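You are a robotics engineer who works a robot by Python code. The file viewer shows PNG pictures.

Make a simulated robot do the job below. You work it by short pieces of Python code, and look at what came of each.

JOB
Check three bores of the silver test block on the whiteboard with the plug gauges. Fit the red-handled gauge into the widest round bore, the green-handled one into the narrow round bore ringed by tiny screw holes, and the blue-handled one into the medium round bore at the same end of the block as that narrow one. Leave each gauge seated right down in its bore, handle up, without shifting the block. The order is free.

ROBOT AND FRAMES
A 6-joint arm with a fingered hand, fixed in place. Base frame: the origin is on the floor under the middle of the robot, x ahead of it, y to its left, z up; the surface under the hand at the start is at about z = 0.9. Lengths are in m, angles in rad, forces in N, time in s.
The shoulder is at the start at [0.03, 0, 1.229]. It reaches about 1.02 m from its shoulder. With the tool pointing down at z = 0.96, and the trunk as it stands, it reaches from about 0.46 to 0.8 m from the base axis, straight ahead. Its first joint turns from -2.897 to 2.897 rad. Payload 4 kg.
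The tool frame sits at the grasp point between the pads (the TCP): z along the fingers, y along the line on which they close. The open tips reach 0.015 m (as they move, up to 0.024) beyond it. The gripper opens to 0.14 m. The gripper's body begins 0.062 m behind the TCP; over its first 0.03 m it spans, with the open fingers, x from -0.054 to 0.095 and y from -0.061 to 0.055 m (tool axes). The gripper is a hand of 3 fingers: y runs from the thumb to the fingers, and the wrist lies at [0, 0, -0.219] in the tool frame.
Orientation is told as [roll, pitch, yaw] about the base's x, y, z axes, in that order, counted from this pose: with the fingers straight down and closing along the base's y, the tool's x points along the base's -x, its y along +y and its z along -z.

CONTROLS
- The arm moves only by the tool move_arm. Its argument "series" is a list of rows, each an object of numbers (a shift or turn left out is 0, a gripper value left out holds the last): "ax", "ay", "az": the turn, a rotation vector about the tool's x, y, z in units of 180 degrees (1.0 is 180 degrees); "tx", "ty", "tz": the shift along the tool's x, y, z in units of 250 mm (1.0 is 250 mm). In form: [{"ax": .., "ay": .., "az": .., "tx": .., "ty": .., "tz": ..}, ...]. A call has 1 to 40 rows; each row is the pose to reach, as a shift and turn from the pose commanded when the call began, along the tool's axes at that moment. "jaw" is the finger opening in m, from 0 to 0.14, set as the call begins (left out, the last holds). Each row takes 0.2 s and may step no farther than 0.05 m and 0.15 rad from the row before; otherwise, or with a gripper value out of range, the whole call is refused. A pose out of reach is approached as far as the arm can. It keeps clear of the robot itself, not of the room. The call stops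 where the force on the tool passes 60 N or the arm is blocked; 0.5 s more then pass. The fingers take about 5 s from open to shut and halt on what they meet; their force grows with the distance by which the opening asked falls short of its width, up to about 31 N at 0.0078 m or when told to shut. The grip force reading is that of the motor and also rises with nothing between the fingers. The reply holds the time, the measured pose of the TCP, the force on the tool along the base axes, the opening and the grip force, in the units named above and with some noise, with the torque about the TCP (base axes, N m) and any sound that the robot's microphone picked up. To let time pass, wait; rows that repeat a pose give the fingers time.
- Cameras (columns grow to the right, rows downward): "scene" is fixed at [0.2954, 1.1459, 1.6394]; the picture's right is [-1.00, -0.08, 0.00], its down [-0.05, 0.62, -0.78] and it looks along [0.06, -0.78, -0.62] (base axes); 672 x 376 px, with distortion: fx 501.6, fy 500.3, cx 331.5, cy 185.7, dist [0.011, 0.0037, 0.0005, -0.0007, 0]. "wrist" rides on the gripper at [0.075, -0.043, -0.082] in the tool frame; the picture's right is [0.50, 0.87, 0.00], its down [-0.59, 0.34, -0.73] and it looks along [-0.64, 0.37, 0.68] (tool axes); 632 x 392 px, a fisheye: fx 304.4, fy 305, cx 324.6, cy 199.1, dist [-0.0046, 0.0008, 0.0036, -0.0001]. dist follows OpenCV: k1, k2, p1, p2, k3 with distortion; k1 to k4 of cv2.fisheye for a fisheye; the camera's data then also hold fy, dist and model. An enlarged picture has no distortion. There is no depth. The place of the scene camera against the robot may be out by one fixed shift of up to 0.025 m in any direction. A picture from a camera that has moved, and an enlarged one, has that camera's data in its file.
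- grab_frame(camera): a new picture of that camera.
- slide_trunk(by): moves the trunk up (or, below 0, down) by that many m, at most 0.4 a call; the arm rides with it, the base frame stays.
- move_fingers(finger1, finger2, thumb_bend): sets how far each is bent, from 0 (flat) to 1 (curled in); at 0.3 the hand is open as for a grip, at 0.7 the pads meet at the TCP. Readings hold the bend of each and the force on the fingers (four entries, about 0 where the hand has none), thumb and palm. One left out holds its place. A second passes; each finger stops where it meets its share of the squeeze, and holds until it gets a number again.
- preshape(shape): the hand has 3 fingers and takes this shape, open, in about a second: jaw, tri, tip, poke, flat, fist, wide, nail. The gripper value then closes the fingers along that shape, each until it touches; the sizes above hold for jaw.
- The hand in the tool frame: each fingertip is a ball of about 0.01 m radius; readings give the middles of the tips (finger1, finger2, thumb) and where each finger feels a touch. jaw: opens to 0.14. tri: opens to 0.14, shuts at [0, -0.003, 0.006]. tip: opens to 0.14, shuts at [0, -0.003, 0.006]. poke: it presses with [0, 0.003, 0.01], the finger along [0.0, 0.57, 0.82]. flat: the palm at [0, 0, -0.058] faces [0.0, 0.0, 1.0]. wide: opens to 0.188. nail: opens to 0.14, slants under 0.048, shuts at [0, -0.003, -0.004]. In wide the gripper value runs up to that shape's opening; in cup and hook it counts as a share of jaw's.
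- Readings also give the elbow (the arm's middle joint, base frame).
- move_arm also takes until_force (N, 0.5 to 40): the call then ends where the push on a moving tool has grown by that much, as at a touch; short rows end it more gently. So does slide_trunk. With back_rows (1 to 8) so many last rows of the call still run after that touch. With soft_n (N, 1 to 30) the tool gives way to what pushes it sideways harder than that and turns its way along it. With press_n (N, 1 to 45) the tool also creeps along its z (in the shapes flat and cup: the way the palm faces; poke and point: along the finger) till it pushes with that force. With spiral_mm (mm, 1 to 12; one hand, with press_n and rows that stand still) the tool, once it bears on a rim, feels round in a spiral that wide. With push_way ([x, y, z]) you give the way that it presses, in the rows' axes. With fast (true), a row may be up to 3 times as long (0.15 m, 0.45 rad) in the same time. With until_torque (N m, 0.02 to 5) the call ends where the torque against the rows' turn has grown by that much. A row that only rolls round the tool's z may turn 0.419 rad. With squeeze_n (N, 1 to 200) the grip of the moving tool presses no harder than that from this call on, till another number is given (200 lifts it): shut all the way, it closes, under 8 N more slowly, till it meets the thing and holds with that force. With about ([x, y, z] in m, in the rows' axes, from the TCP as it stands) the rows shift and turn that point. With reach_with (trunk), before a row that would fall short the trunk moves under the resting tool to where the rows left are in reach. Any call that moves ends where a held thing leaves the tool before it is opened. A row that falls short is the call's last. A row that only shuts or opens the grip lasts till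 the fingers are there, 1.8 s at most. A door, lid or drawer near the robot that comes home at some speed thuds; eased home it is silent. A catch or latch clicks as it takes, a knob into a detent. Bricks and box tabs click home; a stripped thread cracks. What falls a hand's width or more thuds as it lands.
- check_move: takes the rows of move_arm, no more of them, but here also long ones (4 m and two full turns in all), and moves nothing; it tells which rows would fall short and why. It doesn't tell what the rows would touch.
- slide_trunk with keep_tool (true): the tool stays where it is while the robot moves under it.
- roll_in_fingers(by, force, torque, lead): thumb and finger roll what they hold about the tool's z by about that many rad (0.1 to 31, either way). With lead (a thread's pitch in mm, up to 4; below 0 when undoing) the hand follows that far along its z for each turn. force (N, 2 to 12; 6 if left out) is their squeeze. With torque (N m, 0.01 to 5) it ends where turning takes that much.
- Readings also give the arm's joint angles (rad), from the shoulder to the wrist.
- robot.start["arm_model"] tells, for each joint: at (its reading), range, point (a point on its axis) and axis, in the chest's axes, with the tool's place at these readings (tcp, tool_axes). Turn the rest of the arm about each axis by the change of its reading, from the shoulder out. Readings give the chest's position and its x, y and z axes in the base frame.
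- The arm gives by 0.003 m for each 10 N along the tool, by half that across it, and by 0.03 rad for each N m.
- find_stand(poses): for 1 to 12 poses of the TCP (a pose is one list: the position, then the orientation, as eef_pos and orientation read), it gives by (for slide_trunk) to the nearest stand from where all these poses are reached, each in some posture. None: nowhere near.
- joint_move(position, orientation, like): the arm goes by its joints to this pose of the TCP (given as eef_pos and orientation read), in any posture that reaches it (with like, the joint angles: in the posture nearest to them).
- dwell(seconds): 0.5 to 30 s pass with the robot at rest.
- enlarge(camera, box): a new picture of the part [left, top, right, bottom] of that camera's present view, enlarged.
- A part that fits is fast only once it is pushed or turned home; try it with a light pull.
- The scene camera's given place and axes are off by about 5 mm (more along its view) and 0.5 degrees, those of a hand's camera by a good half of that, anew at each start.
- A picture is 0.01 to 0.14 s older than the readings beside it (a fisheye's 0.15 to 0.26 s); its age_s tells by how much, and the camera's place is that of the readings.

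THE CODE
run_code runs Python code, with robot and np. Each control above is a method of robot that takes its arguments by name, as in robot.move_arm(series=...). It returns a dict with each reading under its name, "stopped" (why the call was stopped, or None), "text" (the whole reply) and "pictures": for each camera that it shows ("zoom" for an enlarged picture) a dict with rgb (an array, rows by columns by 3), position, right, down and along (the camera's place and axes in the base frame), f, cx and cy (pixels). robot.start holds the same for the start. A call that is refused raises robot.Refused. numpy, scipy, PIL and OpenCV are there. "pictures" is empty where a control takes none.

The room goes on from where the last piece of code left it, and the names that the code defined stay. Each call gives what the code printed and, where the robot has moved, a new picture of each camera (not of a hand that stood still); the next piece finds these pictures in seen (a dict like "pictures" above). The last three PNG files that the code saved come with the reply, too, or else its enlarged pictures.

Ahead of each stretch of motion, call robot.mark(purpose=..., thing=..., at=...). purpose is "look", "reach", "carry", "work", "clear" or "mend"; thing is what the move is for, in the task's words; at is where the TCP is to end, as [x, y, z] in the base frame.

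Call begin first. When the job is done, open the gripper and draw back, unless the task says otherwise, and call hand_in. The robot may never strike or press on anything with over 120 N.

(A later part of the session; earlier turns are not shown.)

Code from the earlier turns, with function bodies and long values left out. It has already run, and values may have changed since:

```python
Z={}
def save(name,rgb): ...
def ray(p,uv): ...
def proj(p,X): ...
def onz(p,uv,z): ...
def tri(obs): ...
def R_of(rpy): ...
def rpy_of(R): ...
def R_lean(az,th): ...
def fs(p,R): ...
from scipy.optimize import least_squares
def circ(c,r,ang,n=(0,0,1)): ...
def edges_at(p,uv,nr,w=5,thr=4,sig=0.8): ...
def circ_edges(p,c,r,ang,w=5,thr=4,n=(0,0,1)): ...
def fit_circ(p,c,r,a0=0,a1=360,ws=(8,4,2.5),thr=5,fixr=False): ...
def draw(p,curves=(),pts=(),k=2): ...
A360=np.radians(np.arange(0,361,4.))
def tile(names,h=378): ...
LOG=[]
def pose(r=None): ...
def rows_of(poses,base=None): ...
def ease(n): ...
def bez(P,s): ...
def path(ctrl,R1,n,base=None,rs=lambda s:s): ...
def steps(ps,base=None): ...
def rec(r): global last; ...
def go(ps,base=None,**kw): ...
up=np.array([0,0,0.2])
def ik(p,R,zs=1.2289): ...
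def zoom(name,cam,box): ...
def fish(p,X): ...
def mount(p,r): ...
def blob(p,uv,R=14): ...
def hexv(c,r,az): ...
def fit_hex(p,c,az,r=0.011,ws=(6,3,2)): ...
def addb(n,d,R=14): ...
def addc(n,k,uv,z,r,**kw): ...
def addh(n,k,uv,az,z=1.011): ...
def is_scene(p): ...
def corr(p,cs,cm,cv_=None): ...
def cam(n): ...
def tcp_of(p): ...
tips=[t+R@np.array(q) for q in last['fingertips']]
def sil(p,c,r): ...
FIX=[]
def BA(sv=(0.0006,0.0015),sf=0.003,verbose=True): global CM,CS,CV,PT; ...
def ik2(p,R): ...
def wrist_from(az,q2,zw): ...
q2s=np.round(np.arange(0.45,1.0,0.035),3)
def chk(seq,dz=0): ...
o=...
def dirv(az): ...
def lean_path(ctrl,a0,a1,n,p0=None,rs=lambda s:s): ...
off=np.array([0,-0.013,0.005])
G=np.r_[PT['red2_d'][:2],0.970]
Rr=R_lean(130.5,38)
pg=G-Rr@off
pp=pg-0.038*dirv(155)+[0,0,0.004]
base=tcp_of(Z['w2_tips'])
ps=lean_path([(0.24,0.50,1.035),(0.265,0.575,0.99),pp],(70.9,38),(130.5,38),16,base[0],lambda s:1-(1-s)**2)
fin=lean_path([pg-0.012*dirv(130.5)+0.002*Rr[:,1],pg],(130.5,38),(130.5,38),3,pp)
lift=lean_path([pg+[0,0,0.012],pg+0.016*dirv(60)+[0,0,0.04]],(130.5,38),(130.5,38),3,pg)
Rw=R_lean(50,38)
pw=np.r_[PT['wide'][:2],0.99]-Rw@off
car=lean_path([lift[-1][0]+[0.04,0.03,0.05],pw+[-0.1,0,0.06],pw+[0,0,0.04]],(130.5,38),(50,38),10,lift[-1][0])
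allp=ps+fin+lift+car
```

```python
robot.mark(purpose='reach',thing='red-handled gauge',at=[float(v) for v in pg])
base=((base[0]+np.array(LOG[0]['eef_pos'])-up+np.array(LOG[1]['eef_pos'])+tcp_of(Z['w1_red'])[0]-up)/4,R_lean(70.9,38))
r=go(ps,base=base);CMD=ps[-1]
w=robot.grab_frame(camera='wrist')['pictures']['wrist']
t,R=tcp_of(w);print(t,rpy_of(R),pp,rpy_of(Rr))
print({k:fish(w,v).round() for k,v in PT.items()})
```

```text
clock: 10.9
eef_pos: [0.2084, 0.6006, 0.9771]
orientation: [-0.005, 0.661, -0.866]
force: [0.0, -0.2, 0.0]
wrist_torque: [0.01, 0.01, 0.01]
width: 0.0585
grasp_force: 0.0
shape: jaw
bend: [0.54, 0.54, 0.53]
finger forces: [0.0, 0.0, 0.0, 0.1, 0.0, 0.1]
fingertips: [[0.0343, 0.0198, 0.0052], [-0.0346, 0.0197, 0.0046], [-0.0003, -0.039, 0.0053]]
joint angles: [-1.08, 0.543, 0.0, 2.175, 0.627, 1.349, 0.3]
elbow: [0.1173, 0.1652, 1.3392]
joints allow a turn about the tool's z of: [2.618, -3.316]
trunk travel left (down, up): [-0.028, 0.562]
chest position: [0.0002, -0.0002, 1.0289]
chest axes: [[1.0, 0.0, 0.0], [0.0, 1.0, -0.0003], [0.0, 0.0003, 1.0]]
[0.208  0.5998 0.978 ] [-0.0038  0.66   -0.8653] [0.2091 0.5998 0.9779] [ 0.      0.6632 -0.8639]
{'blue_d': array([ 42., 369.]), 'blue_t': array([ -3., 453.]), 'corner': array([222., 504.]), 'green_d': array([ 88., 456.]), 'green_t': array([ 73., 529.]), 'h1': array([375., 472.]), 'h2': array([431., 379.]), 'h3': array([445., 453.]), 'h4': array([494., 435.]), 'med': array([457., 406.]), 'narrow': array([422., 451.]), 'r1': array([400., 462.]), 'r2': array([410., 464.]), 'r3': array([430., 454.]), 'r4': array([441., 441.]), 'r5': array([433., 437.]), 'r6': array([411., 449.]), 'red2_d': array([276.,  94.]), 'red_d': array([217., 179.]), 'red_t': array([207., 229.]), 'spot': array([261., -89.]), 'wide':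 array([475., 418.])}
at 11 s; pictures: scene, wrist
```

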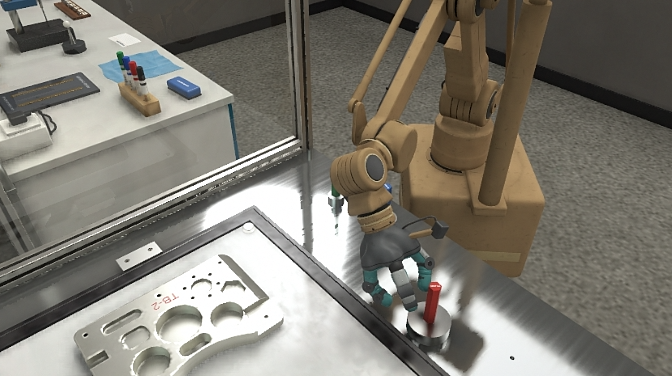

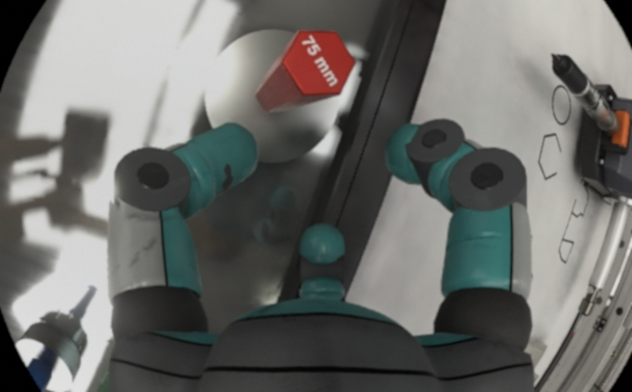

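```python
zoom('w3_red','wrist',[195,20,365,170]);zoom('s3_hand','scene',[340,265,490,350]);zoom('w3_blue','wrist',[10,300,100,390])
def guess(n,X): return proj(corr(Z[n],CS,CM,CV.get(Z[n]['state'])),X)
addc('w3_red','red2_d',guess('w3_red',PT['red2_d']),0.926,0.0367,ws=(16,8,3),thr=2)
BA(verbose=False)
p=corr(Z['w3_red'],CS,CM);t,R=tcp_of(Z['w3_red'])
c,r_,m,e=fit_circ(p,PT['red2_d'],0.0375,thr=2);print(c,2*r_,m)
ch,rh,azh=fit_hex(p,np.r_[c[:2],PT['red_t'][2]],9.5,ws=(14,8,4));print(ch,rh,azh)
save('a',draw(p,[circ(c,r_,A360),hexv(ch,rh,np.radians(azh)),hexv(c,rh,np.radians(azh))],e));save('b',tile(['s3_hand','w3_blue']))
print('in tool',R.T@(np.r_[(c[:2]+ch[:2])/2,0.97]-t))
```

```text
w3_red red2_d [0.1626 0.6083 0.926 ] 0.07385 0.029 121
cost 19.18730440911436 
CS [ 0.0084  0.0087 -0.0164  0.0058 -0.0006  0.0039 -0.0016] [0.0022 0.0015 0.0034 0.001  0.0024 0.0016 0.0027] 
CM [-0.     -0.0015 -0.0036 -0.0031  0.0034 -0.0036 -0.0013] [0.0005 0.0005 0.0015 0.0013 0.0015 0.0023 0.0016]
0 [ 0.     -0.0001 -0.0006  0.0003  0.002  -0.0003]
1 [-0.0004  0.0001  0.0001 -0.0034  0.001   0.0037]
2 [-0.0003  0.      0.0005  0.0005 -0.0001 -0.0014]
3 [ 0.001  -0.0001 -0.     -0.0001 -0.0007 -0.0001]
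[0.1607 0.6093 0.9246] 0.0758989580856247 0.030401362674136595
[0.1607 0.6092 1.0102] 0.010926233266756383 8.93593557679822
in tool [ 0.025  -0.0298  0.0296]
at 11 s; pictures: a.png, b.png
```

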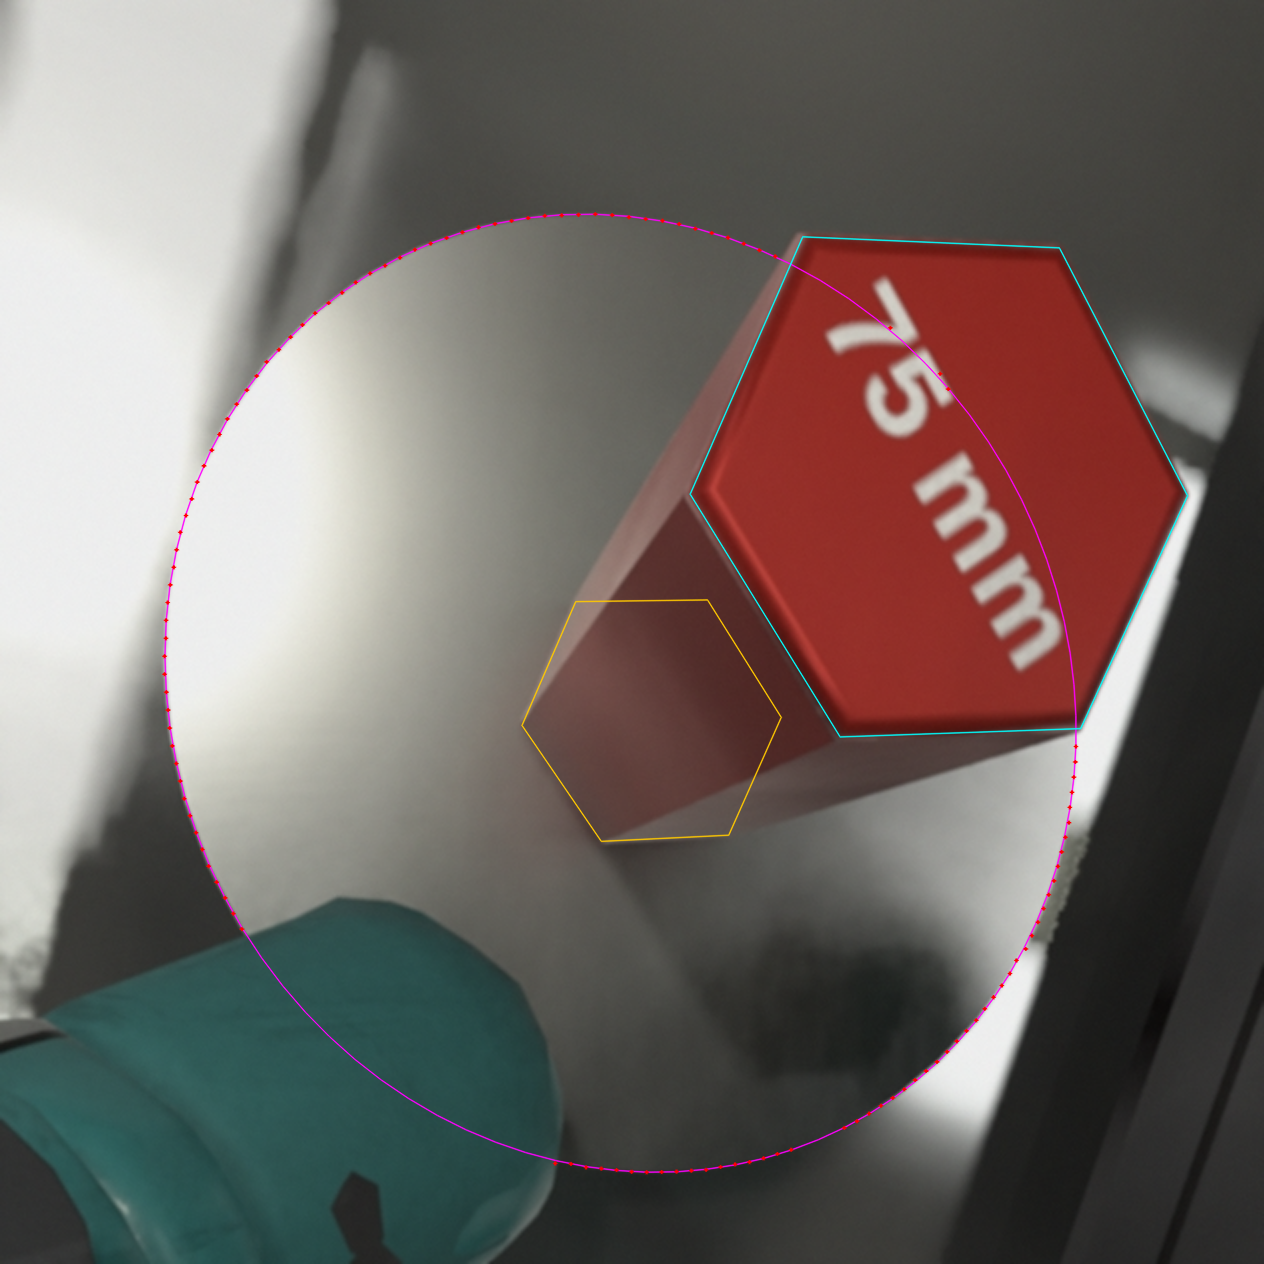

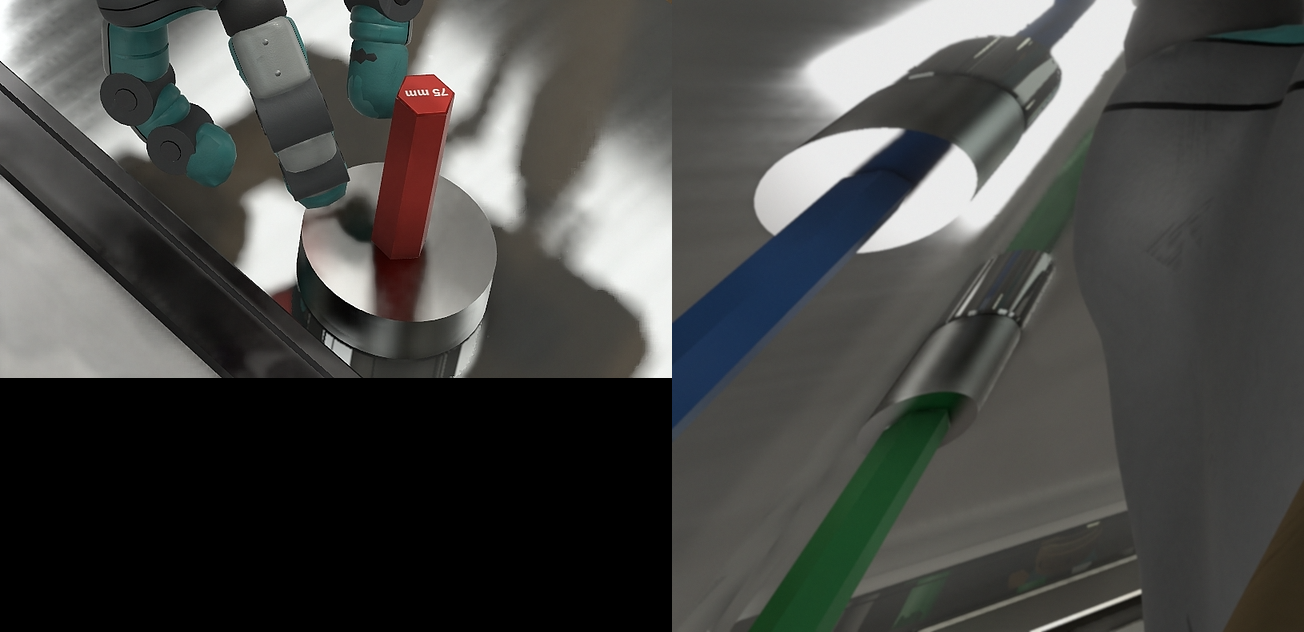

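```python
G=np.array([0.1612,0.6093,0.970]);pg=G-Rr@off
base=(np.array([0.2083,0.6,0.978]),Rr)
fin=lean_path([pg-0.016*dirv(130.5)+0.003*Rr[:,1],pg],(130.5,38),(130.5,38),5,base[0])
print(robot.check_move(series=rows_of(fin,base))['text'])
for p_,R_ in fin: print(R_.T@(G-p_))
r=go(fin,base=base);CMD=fin[-1]
r=rec(robot.move_fingers(finger1=0.65,finger2=0.65,thumb_bend=0.545))
zoom('w4_red','wrist',[215,90,415,290]);zoom('s4_hand','scene',[360,265,510,350])
save('a',tile(['s4_hand','w4_red']))
```

```text
every row is in reach
fingertips at the last pose, as now bent (base frame): [[0.169, 0.651, 0.991], [0.204, 0.61, 0.949], [0.141, 0.593, 0.969]]
[ 0.0218 -0.0266  0.026 ]
[ 0.016  -0.0213  0.0196]
[ 0.009  -0.0165  0.0127]
[ 0.0031 -0.0139  0.0075]
[-0.    -0.013  0.005]
clock: 12.4
eef_pos: [0.174, 0.6151, 0.9726]
orientation: [-0.006, 0.661, -0.866]
force: [-0.2, 0.7, -0.6]
wrist_torque: [0.02, 0.03, 0.03]
width: 0.0585
grasp_force: 0.0
shape: jaw
bend: [0.54, 0.54, 0.53]
finger forces: [0.0, 0.0, 0.0, 0.0, 0.0, 0.0]
fingertips: [[0.0343, 0.0198, 0.0052], [-0.0346, 0.0197, 0.0046], [-0.0003, -0.039, 0.0053]]
joint angles: [-1.147, 0.545, 0.0, 2.187, 0.614, 1.309, 0.358]
elbow: [0.1034, 0.1728, 1.3393]
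joints allow a turn about the tool's z of: [2.618, -3.316]
trunk travel left (down, up): [-0.028, 0.562]
chest position: [0.0004, -0.0002, 1.0289]
chest axes: [[1.0, 0.0, -0.0002], [0.0, 1.0, -0.0003], [0.0002, 0.0003, 1.0]]
clock: 13.7
eef_pos: [0.174, 0.6154, 0.9723]
orientation: [-0.006, 0.661, -0.866]
force: [0.5, 1.3, 0.9]
mean force: [-0.25, -0.05, 0.13]
wrist_torque: [0.0, 0.0, -0.01]
width: 0.0323
grasp_force: 0.2
shape: fingers
bend: [0.71, 0.71, 0.54]
finger forces: [0.0, 0.5, 0.0, 0.0, 0.1, 0.0]
fingertips: [[0.0119, 0.0068, 0.0055], [-0.0131, 0.0077, 0.0058], [-0.0009, -0.0383, 0.0062]]
touch: [-, [-0.0105, -0.0019, 0.008], -]
joint angles: [-1.147, 0.545, 0.0, 2.189, 0.614, 1.309, 0.358]
elbow: [0.1066, 0.1715, 1.3396]
trunk travel left (down, up): [-0.028, 0.562]
chest position: [0.0004, -0.0002, 1.0289]
chest axes: [[1.0, 0.0, -0.0002], [0.0, 1.0, -0.0003], [0.0002, 0.0003, 1.0]]
at 14 s; pictures: scene, wrist, a.png
```

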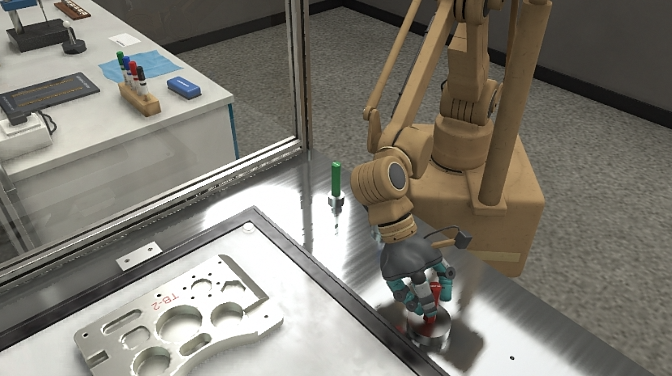

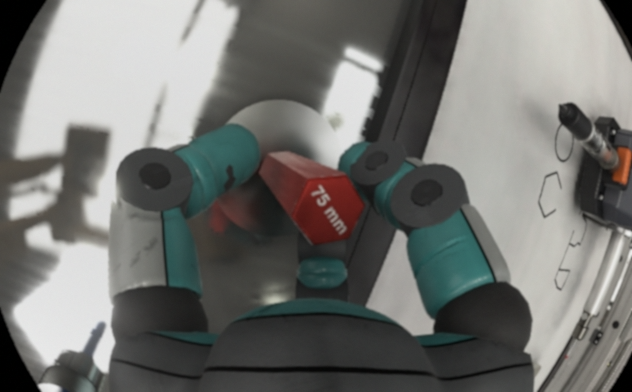

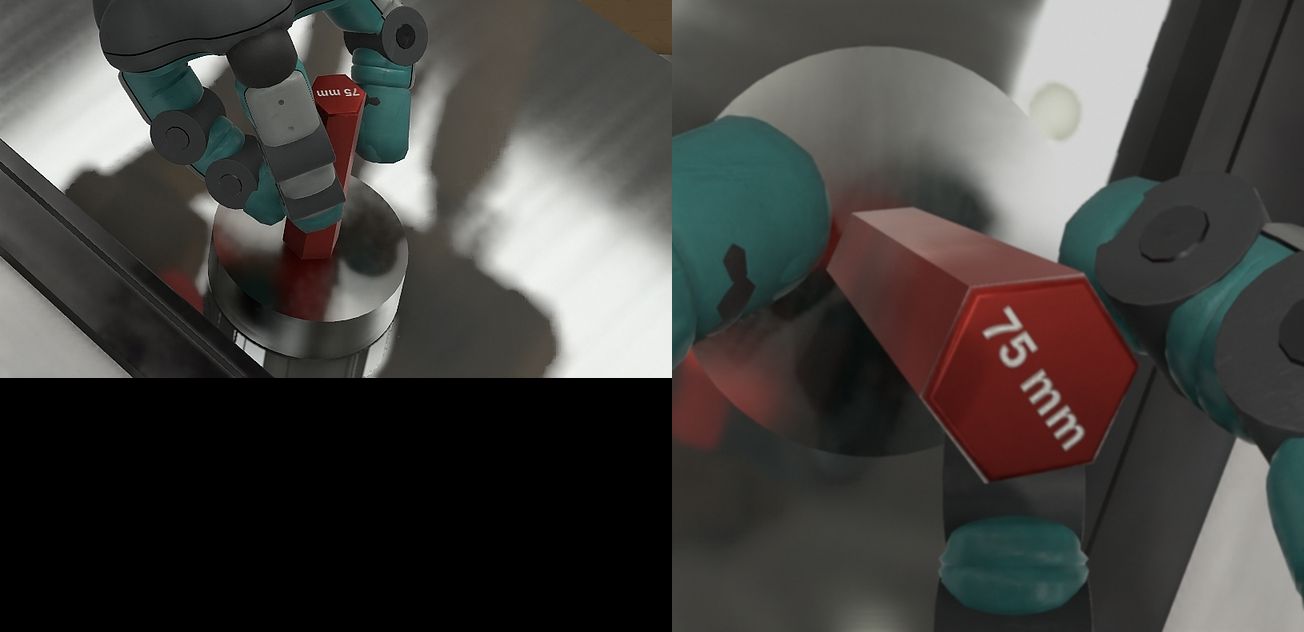

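```python
r=rec(robot.move_fingers(finger1=0.68,finger2=0.68,thumb_bend=0.615))
zoom('w5_red','wrist',[215,90,415,290]);zoom('s5_hand','scene',[360,265,510,350])
save('a',tile(['s5_hand','w5_red']))
```

```text
clock: 15.0
eef_pos: [0.1732, 0.6146, 0.974]
orientation: [-0.007, 0.659, -0.866]
force: [-3.0, -0.6, 1.0]
mean force: [-1.18, 0.37, 1.51]
wrist_torque: [-0.03, -0.03, -0.03]
width: 0.0191
grasp_force: 14.1
shape: fingers
bend: [0.7, 0.67, 0.61]
finger forces: [8.5, 4.0, 0.0, 0.0, 15.1, 0.0]
fingertips: [[0.0097, 0.006, 0.006], [-0.0142, 0.0081, 0.008], [0.0001, -0.0264, 0.0059]]
touch: [[0.0067, 0.0001, 0.003], [-0.0122, 0.0, 0.0086], [0.0, -0.0195, 0.0067]]
joint angles: [-1.148, 0.545, 0.0, 2.187, 0.614, 1.311, 0.358]
elbow: [0.1073, 0.1705, 1.3389]
trunk travel left (down, up): [-0.028, 0.562]
chest position: [-0.0, -0.0003, 1.0289]
chest axes: [[1.0, 0.0002, 0.0002], [-0.0002, 1.0, -0.0003], [-0.0002, 0.0003, 1.0]]
at 15 s; pictures: scene, wrist, a.png
```

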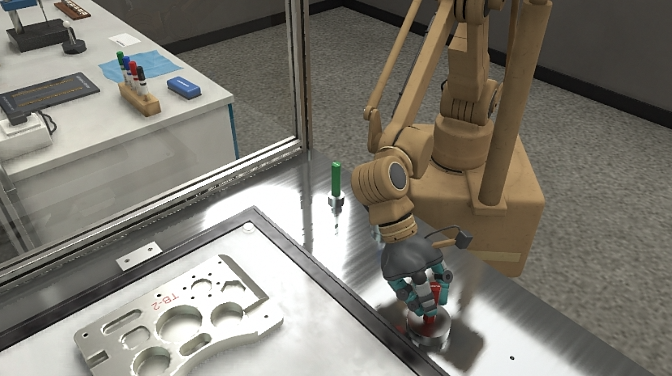

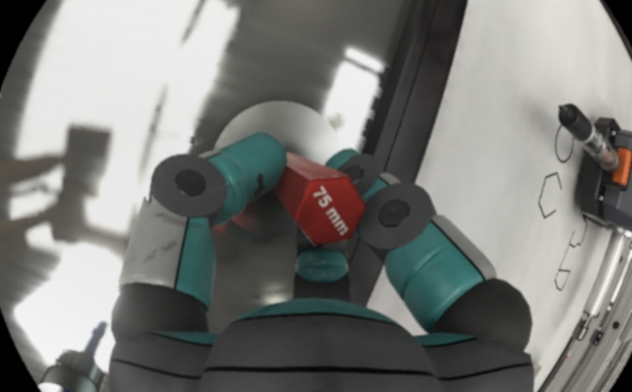

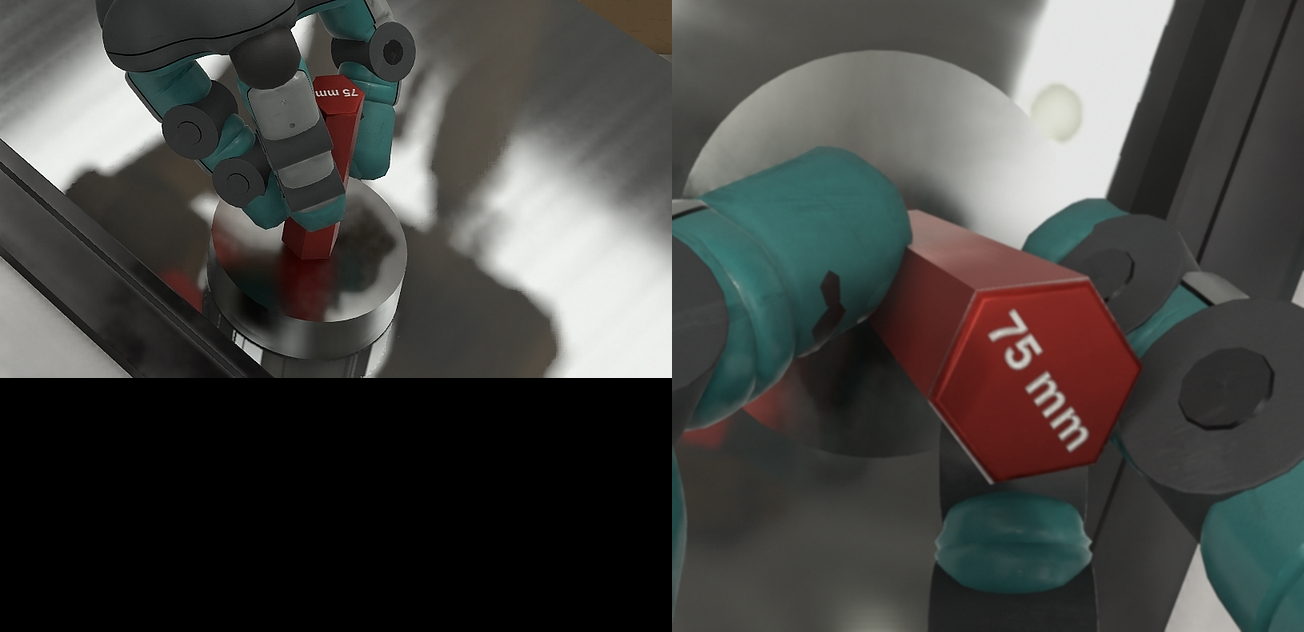

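```python
r=rec(robot.move_fingers(finger1=0.71,finger2=0.71,thumb_bend=0.635))
zoom('w6_red','wrist',[215,90,415,290]);zoom('s6_hand','scene',[360,265,510,350])
save('a',tile(['s6_hand','w6_red']))
```

```text
clock: 15.9
eef_pos: [0.1732, 0.6149, 0.9736]
orientation: [-0.015, 0.661, -0.868]
force: [-1.5, -1.9, 2.5]
mean force: [-1.84, -1.05, 2.4]
wrist_torque: [-0.22, 0.24, 0.08]
width: 0.0183
grasp_force: 28.2
shape: fingers
bend: [0.69, 0.67, 0.66]
finger forces: [15.5, 11.2, 0.0, 0.0, 29.2, 0.1]
fingertips: [[0.0109, 0.006, 0.0076], [-0.0133, 0.0081, 0.0081], [-0.0001, -0.0244, 0.0082]]
touch: [[0.0139, 0.0004, -0.0065], [-0.0127, 0.0002, 0.0093], [-0.0007, -0.0184, 0.0078]]
joint angles: [-1.147, 0.546, 0.0, 2.183, 0.616, 1.319, 0.36]
elbow: [0.104, 0.172, 1.3408]
trunk travel left (down, up): [-0.028, 0.562]
chest position: [0.0001, -0.0005, 1.0289]
chest axes: [[1.0, 0.0, 0.0001], [0.0, 1.0, 0.0], [-0.0001, 0.0, 1.0]]
at 16 s; pictures: scene, wrist, a.png
```

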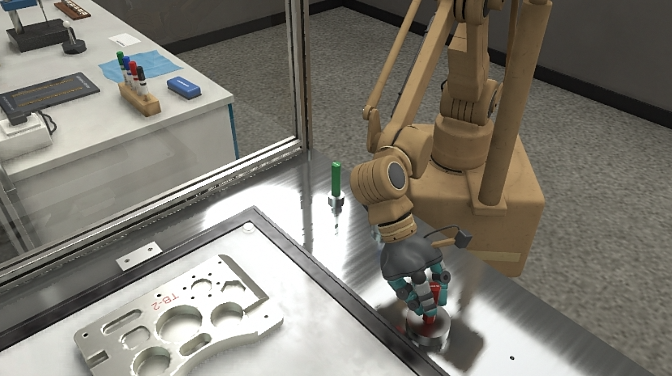

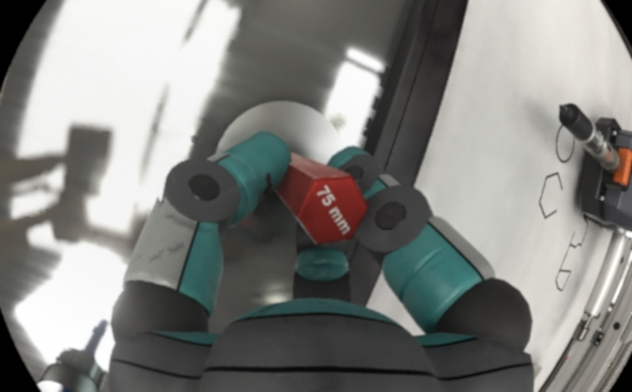

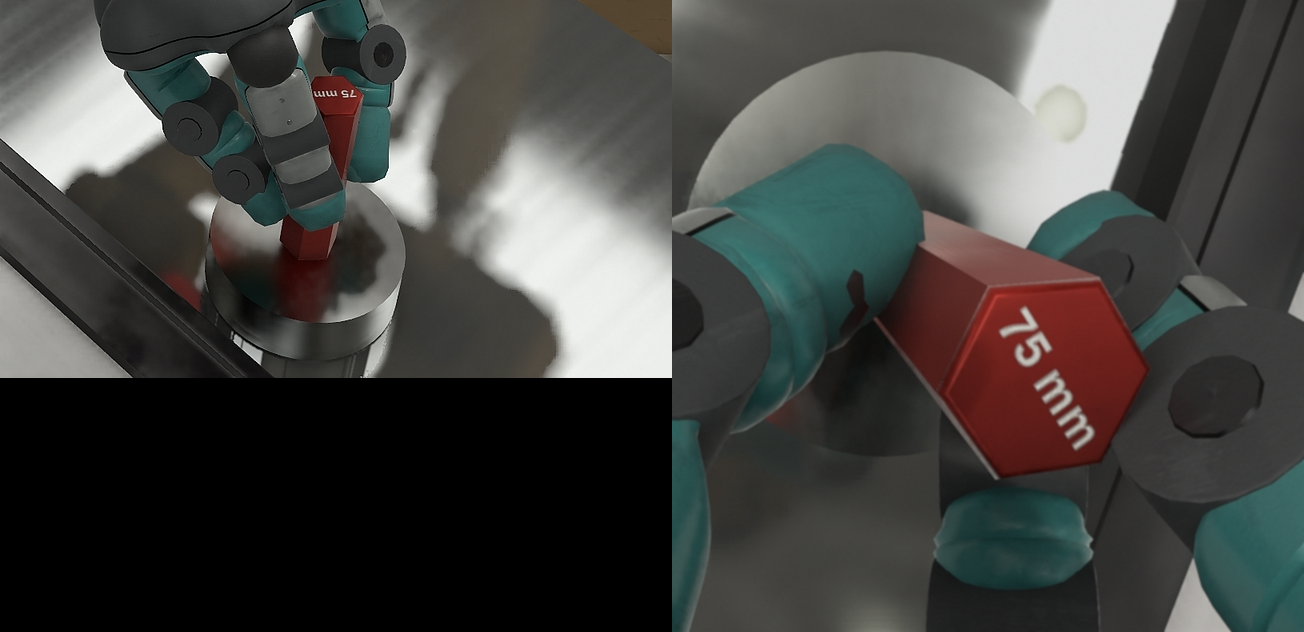

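```python
robot.mark(purpose='carry',thing='red-handled gauge',at=[0.592,0.651,0.993])
r=rec(robot.slide_trunk(by=0.07))
zoom('w7_red','wrist',[205,85,385,265]);zoom('s7_hand','scene',[370,260,500,333])
save('a',tile(['s7_hand','w7_red']))
```

```text
clock: 17.3
eef_pos: [0.1732, 0.616, 1.0412]
orientation: [0.003, 0.661, -0.862]
force: [0.3, 0.2, -9.6]
wrist_torque: [-0.02, -0.14, 0.0]
width: 0.0138
grasp_force: 18.3
shape: fingers
bend: [0.7, 0.61, 0.65]
finger forces: [8.8, 10.8, 0.0, 0.1, 17.8, 0.1]
fingertips: [[0.0085, 0.0049, 0.0062], [-0.0164, 0.0086, 0.0086], [0.0003, -0.0223, 0.0075]]
touch: [[0.0045, -0.0009, 0.0028], [-0.013, 0.0024, 0.0098], [-0.0016, -0.0155, 0.0064]]
joint angles: [-1.148, 0.545, 0.0, 2.192, 0.614, 1.304, 0.354]
elbow: [0.1044, 0.1712, 1.4096]
trunk travel left (down, up): [-0.098, 0.492]
chest position: [0.0013, 0.0006, 1.0982]
chest axes: [[1.0, 0.0, -0.0003], [0.0, 1.0, -0.0009], [0.0003, 0.0009, 1.0]]
at 17 s; pictures: scene, wrist, a.png
```

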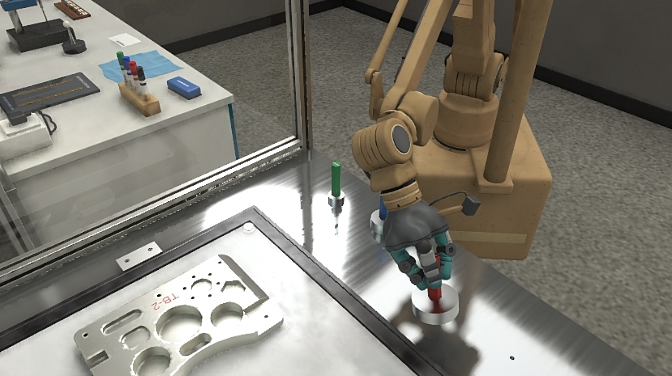

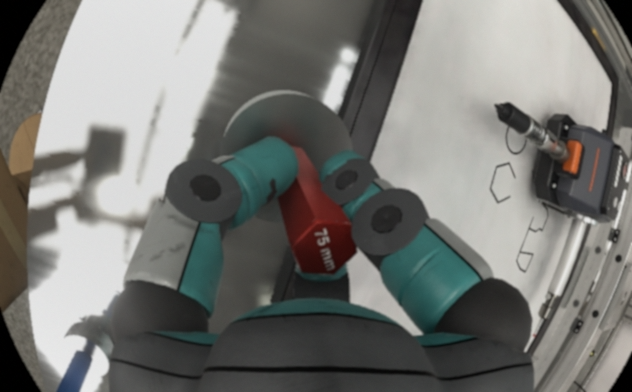

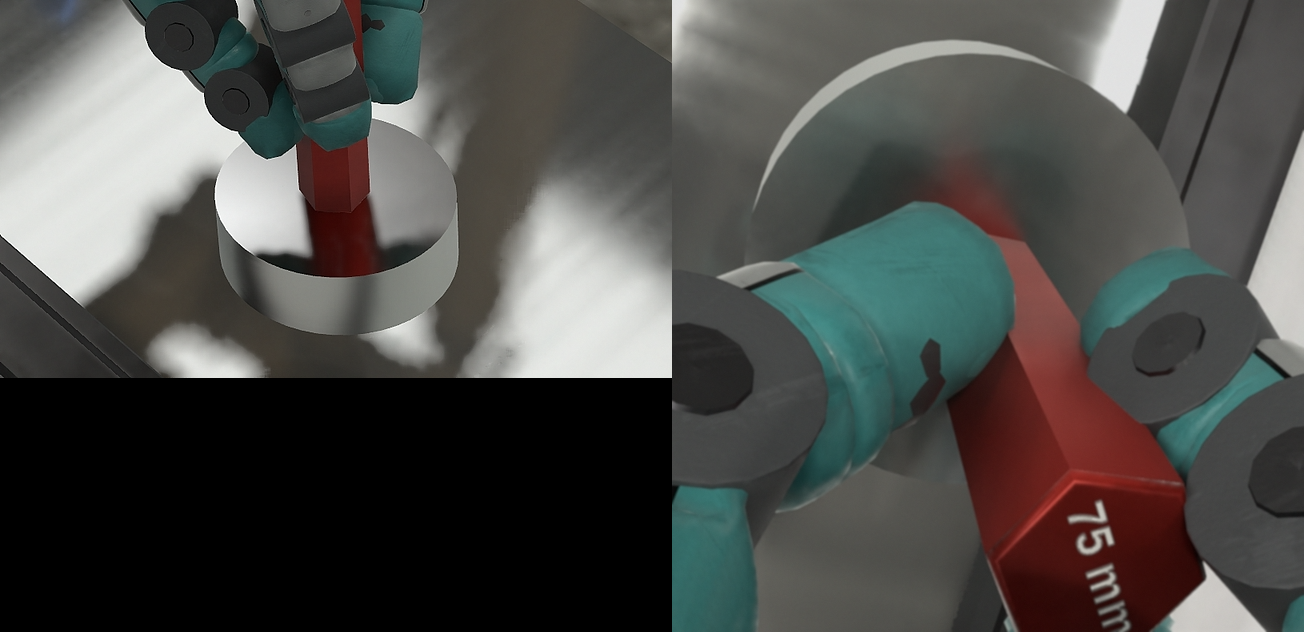

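```python
zoom('w7_red','wrist',[200,80,400,290])
HL=0.0856;TH=0.025
def frame(n):
    n=np.array(n,float);n/=np.linalg.norm(n);a=np.array([1.,0,0]);a-=n*(a@n);a/=np.linalg.norm(a);return a,np.cross(n,a),n
def onplane(p,uv,c,n):
    uv=np.atleast_2d(uv);d=p['along']+np.outer((uv[:,0]-p['cx'])/p['f'],p['right'])+np.outer((uv[:,1]-p['cy'])/p['f'],p['down'])
    return p['position']+d*(((c-p['position'])@n)/(d@n))[:,None]
def nrm(x): n=np.array([x[0],x[1],1.]);return n/np.linalg.norm(n)
def gauge_lsq(x0,rad,circs,tops,shift=0.001,loss='linear'):
    # x: disc-top centre (3), axis slopes (2), shift of the scene camera's picture against the wrist's (3)
    def f(x):
        n=nrm(x[3:5]);out=[]
        for p,h,e,sg,isS in circs:
            c=x[:3]+h*n+(x[5:8] if isS else 0)
            out.append((np.linalg.norm(onplane(p,e,c,n)-c,axis=1)-rad)/sg)
        for p,uv,sg,isS in tops:
            c=x[:3]+HL*n+(x[5:8] if isS else 0);out.append((onplane(p,uv,c,n)[0]-c)/sg)
        out.append(x[5:8]/shift);return np.concatenate(out)
    s_=least_squares(f,x0,x_scale=[1e-3]*3+[0.02]*2+[1e-3]*3)
    if loss!='linear': s_=least_squares(f,s_.x,loss=loss,x_scale=[1e-3]*3+[0.02]*2+[1e-3]*3)
    return s_
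ps_=cam('s7_hand');pw_=cam('w7_red')
es=np.array([(215,190),(223,222),(260,255),(335,276),(380,274),(430,252),(456,205),(448,168),(420,139),(380,121),(232,151)],float)
eb=np.array([(223,272),(258,310),(338,334),(385,331),(432,310),(455,278)],float)
x=gauge_lsq(np.r_[0.157,0.62,0.99,0.1,-0.1,0,0,0],0.0375,[(ps_,0,es,0.0005,1),(ps_,-TH,eb,0.0005,1)],[]).x;print(x)
n=nrm(x[3:5]);c=x[:3]
cur=[circ(c,0.0375,A360,n),circ(c-TH*n,0.0375,A360,n),circ(c+HL*n,0.011,A360,n)]
save('a',draw(ps_,cur));save('b',draw(pw_,cur))
t,R=tcp_of(Z['w7_red']);print('tilt',np.degrees(np.arccos(n[2])),'axis in tool',R.T@n,'lean',np.degrees(np.arccos(-(R.T@n)[2])),R.T@(c-t))
```

```text
[ 0.1605  0.6171  0.9921  0.1196 -0.1429 -0.      0.      0.    ]
tilt 10.557325037395431 axis in tool [ 0.4606 -0.0011 -0.8876] lean 27.4245792716647 [-0.0233 -0.0086  0.0449]
at 17 s; pictures: a.png, b.png
```

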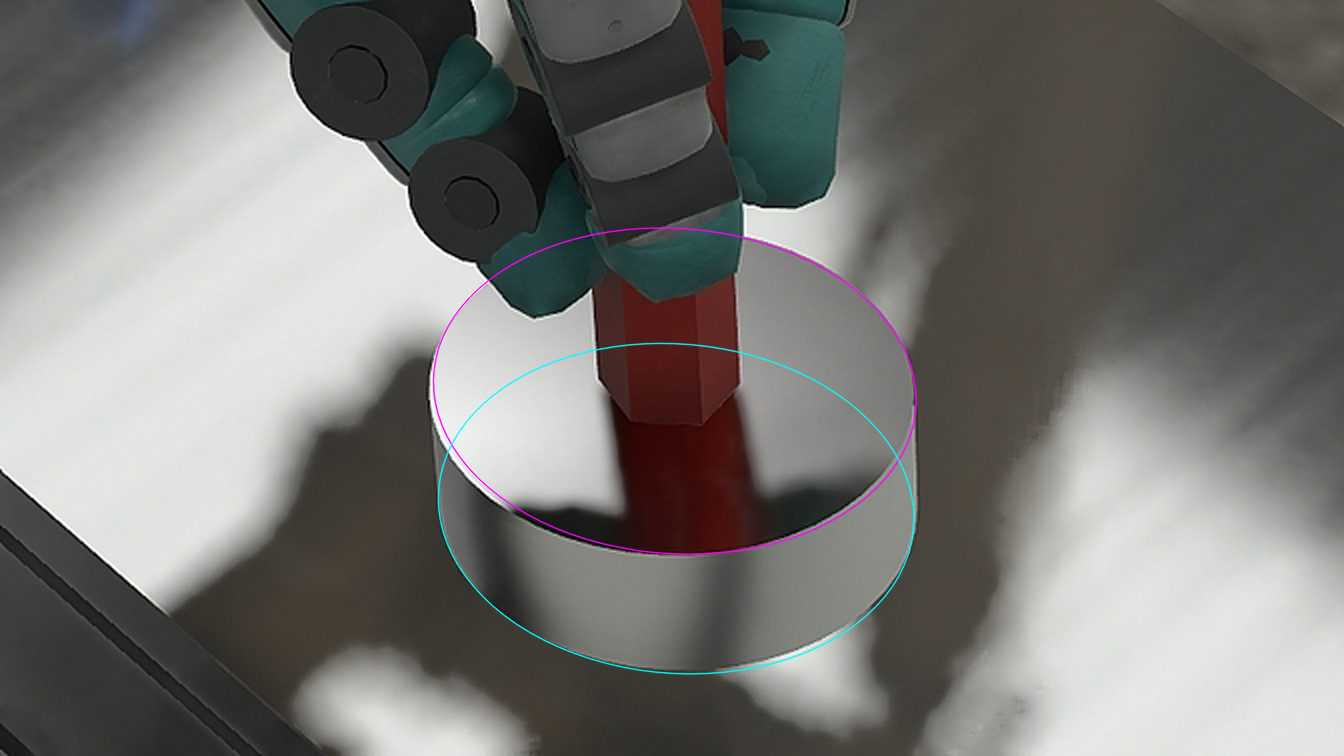

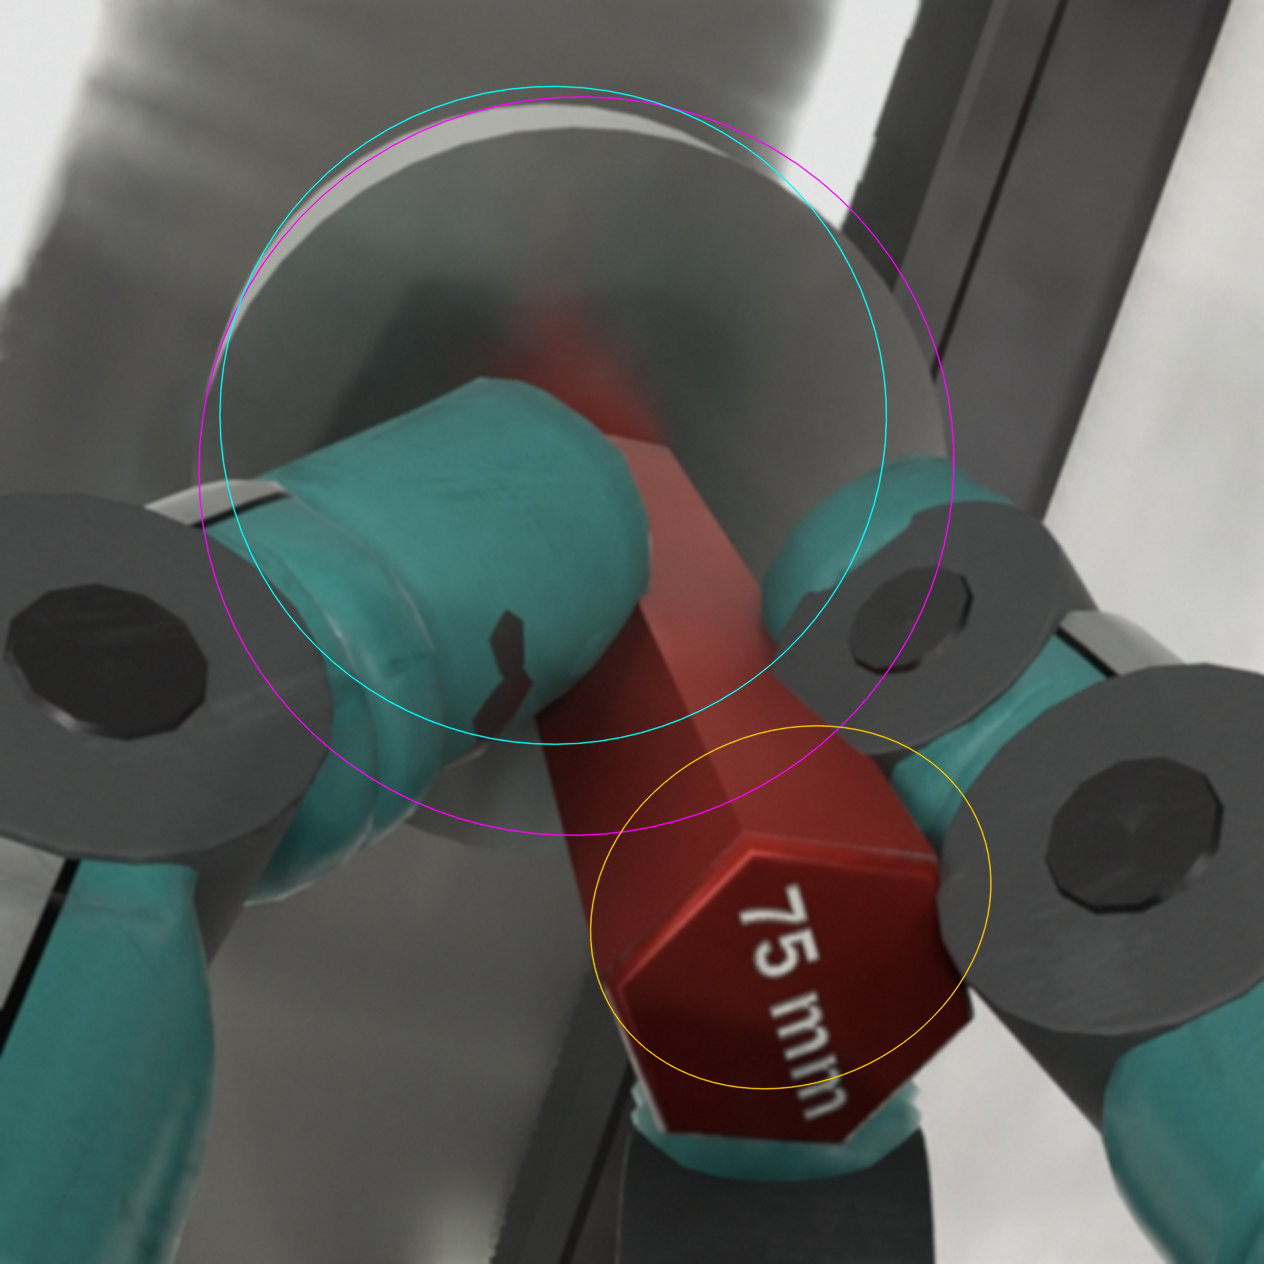

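```python
ew=np.array([(570,127),(400,172),(290,260),(720,157),(840,232),(930,375),(948,450),(430,828),(520,849)],float)/2
ewb=np.array([(540,104),(400,143),(660,122)],float)/2
def isect(a,b,c,d):
    h=lambda q:np.r_[q,1.];v=np.cross(np.cross(h(a),h(b)),np.cross(h(c),h(d)));return v[:2]/v[2]
top=isect((750,846),(842,1143),(617,988),(973,1016))/2
x=gauge_lsq(x,0.0375,[(ps_,0,es,0.0003,1),(ps_,-TH,eb,0.0005,1),(pw_,0,ew,0.0002,0),(pw_,-TH,ewb,0.0005,0)],[(pw_,top,0.0002,0)]).x
def report(x,name):
    n=nrm(x[3:5]);c=x[:3];t,R=tcp_of(Z[name])
    print(x,'tilt',np.degrees(np.arccos(n[2])).round(2),'axis in tool',R.T@n,'lean',np.degrees(np.arccos(-(R.T@n)[2])).round(2),'disc top in tool',R.T@(c-t))
    return R.T@(c-t),R.T@n
ct,nt=report(x,'w7_red')
ZS=1.0985
def place_pose(ct,nt,az,disc_top):
    zt=np.array([0,0,1.]);o=zt-nt*(zt@nt);o/=np.linalg.norm(o)
    A=np.stack([o,np.cross(nt,o),nt],1);d=dirv(az);B=np.stack([d,np.cross(zt,d),zt],1);R=B@A.T
    return np.array(disc_top)-R@ct,R
piv=ct+nt*((0.007-ct[2])/nt[2]);print(piv,np.linalg.norm(piv-ct))
mid=(np.array([0.36,0.62,1.045]),R_lean(90,33))
for th in (18,20,22,23,24,25,26,28):
    n_=np.array([np.sin(np.radians(th)),0,-np.cos(np.radians(th))]);c_=piv-n_*np.linalg.norm(piv-ct)
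    sq=[place_pose(c_,n_,45,PT['wide']+[0,0,h]) for h in (0.04,0.027,0.002)]
    print(th,ik2(*sq[0]),chk([mid]+sq)[:130])
```

```text
[ 0.1628  0.6157  0.9919  0.1488 -0.1492 -0.0023  0.0012 -0.0002] tilt 11.9 axis in tool [ 0.4401  0.0167 -0.8978] lean 26.13 disc top in tool [-0.0254 -0.0077  0.0435]
[-0.0075 -0.007   0.007 ] 0.040674875493403394
18 [-0.8747  1.395   0.0131 -0.0286  1.8445  0.8134  0.8009  0.1423] would fall short: row 2, 3, 4 (row 2: the arm is stretched; short by 0.015 m and 0.052 rad; no clear posture reaches the last pose
20 [-0.8755  1.3962  0.0131 -0.0317  1.8085  0.8056  0.7933  0.1399] would fall short: row 2, 3 (row 2: the arm is stretched; short by 0.007 m and 0.017 rad; another posture of the arm reaches the la
22 [-0.8764  1.3978  0.0131 -0.0347  1.7722  0.7978  0.7859  0.1374] every row is in reach
23 [-0.8768  1.3987  0.0131 -0.0363  1.7539  0.794   0.7822  0.136 ] every row is in reach
24 [-0.8772  1.3997  0.0131 -0.0378  1.7355  0.7901  0.7786  0.1345] every row is in reach
25 [-0.8777  1.3062  0.1887 -0.039   1.636   0.7863  0.775   0.133 ] every row is in reach
26 [-0.8781  1.2596  0.2774 -0.0406  1.5767  0.7825  0.7714  0.1314] every row is in reach
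28 [-0.879   1.1977  0.3971 -0.044   1.4842  0.7749  0.7642  0.1281] every row is in reach
at 17 s; pictures: scene, wrist
```

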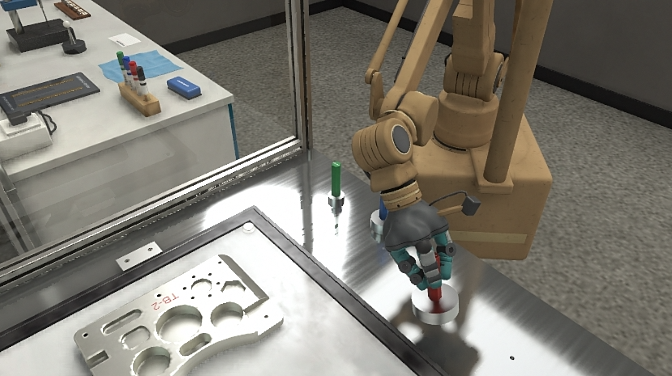

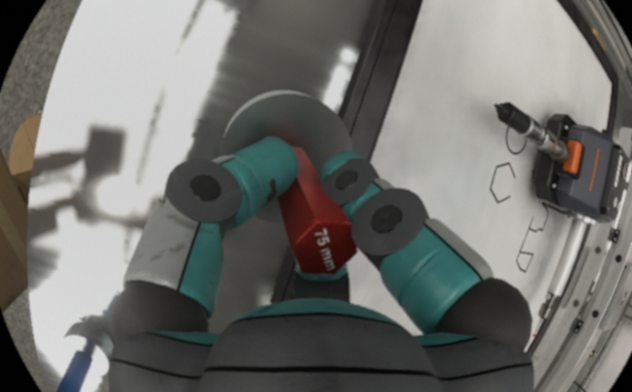

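```python
base=(tcp_of(Z['w7_red'])[0],tcp_of(Z['w7_red'])[1])
Rw=R_lean(48,28);pw=PT['wide']+[0,0,0.040]-Rw@ct
car=lean_path([base[0]+[0.12,0.02,0.004],pw+[-0.1,0.005,0.01],pw],(130.5,38),(48,28),23,base[0])
print(pw,steps(car,base),robot.check_move(series=rows_of(car,base))['text'])
print([round(float((p_+R_@ct)[2]),3) for p_,R_ in car])
r=go(car,base=base)
w=robot.grab_frame(camera='wrist')['pictures']['wrist'];t,R=tcp_of(w);print(t,rpy_of(R),rpy_of(Rw))
zoom('w8_red','wrist',[200,80,400,290]);zoom('s8','scene',[105,262,245,345])
save('a',tile(['s8','w8_red']))
```

```text
[0.591  0.6595 1.0332] (np.float64(0.028858629170053274), 0.09000110352910966) every row is in reach
fingertips at the last pose, as now bent (base frame): [[0.602, 0.663, 1.033], [0.591, 0.645, 1.018], [0.577, 0.676, 1.028]]
[0.992, 0.992, 0.992, 0.993, 0.993, 0.993, 0.993, 0.993, 0.993, 0.993, 0.993, 0.992, 0.991, 0.991, 0.99, 0.989, 0.988, 0.987, 0.986, 0.985, 0.984, 0.983, 0.983]
clock: 23.1
eef_pos: [0.59, 0.6585, 1.0336]
orientation: [-0.001, 0.487, -2.306]
force: [-0.2, 0.6, -8.6]
wrist_torque: [-0.05, -0.04, -0.03]
width: 0.0129
grasp_force: 18.2
shape: fingers
bend: [0.7, 0.6, 0.65]
finger forces: [8.5, 10.5, 0.1, 0.1, 17.3, 0.0]
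fingertips: [[0.0085, 0.0049, 0.0062], [-0.0164, 0.0086, 0.0086], [0.0003, -0.0223, 0.0075]]
touch: [[0.0034, -0.0002, 0.003], [-0.0143, 0.0019, 0.0101], [-0.0019, -0.0152, 0.0064]]
joint angles: [-0.869, 1.114, 0.0, 1.665, -0.017, 1.082, 1.607]
elbow: [0.2401, 0.2499, 1.2565]
joints allow a turn about the tool's z of: [1.396, -4.538]
trunk travel left (down, up): [-0.098, 0.492]
chest position: [0.0009, 0.0017, 1.098]
chest axes: [[1.0, 0.0, -0.0008], [0.0, 1.0, -0.0009], [0.0008, 0.0009, 1.0]]
[0.591  0.6586 1.0342] [ 0.0014  0.4864 -2.3044] [ 0.      0.4887 -2.3038]
at 23 s; pictures: scene, wrist, a.png
```

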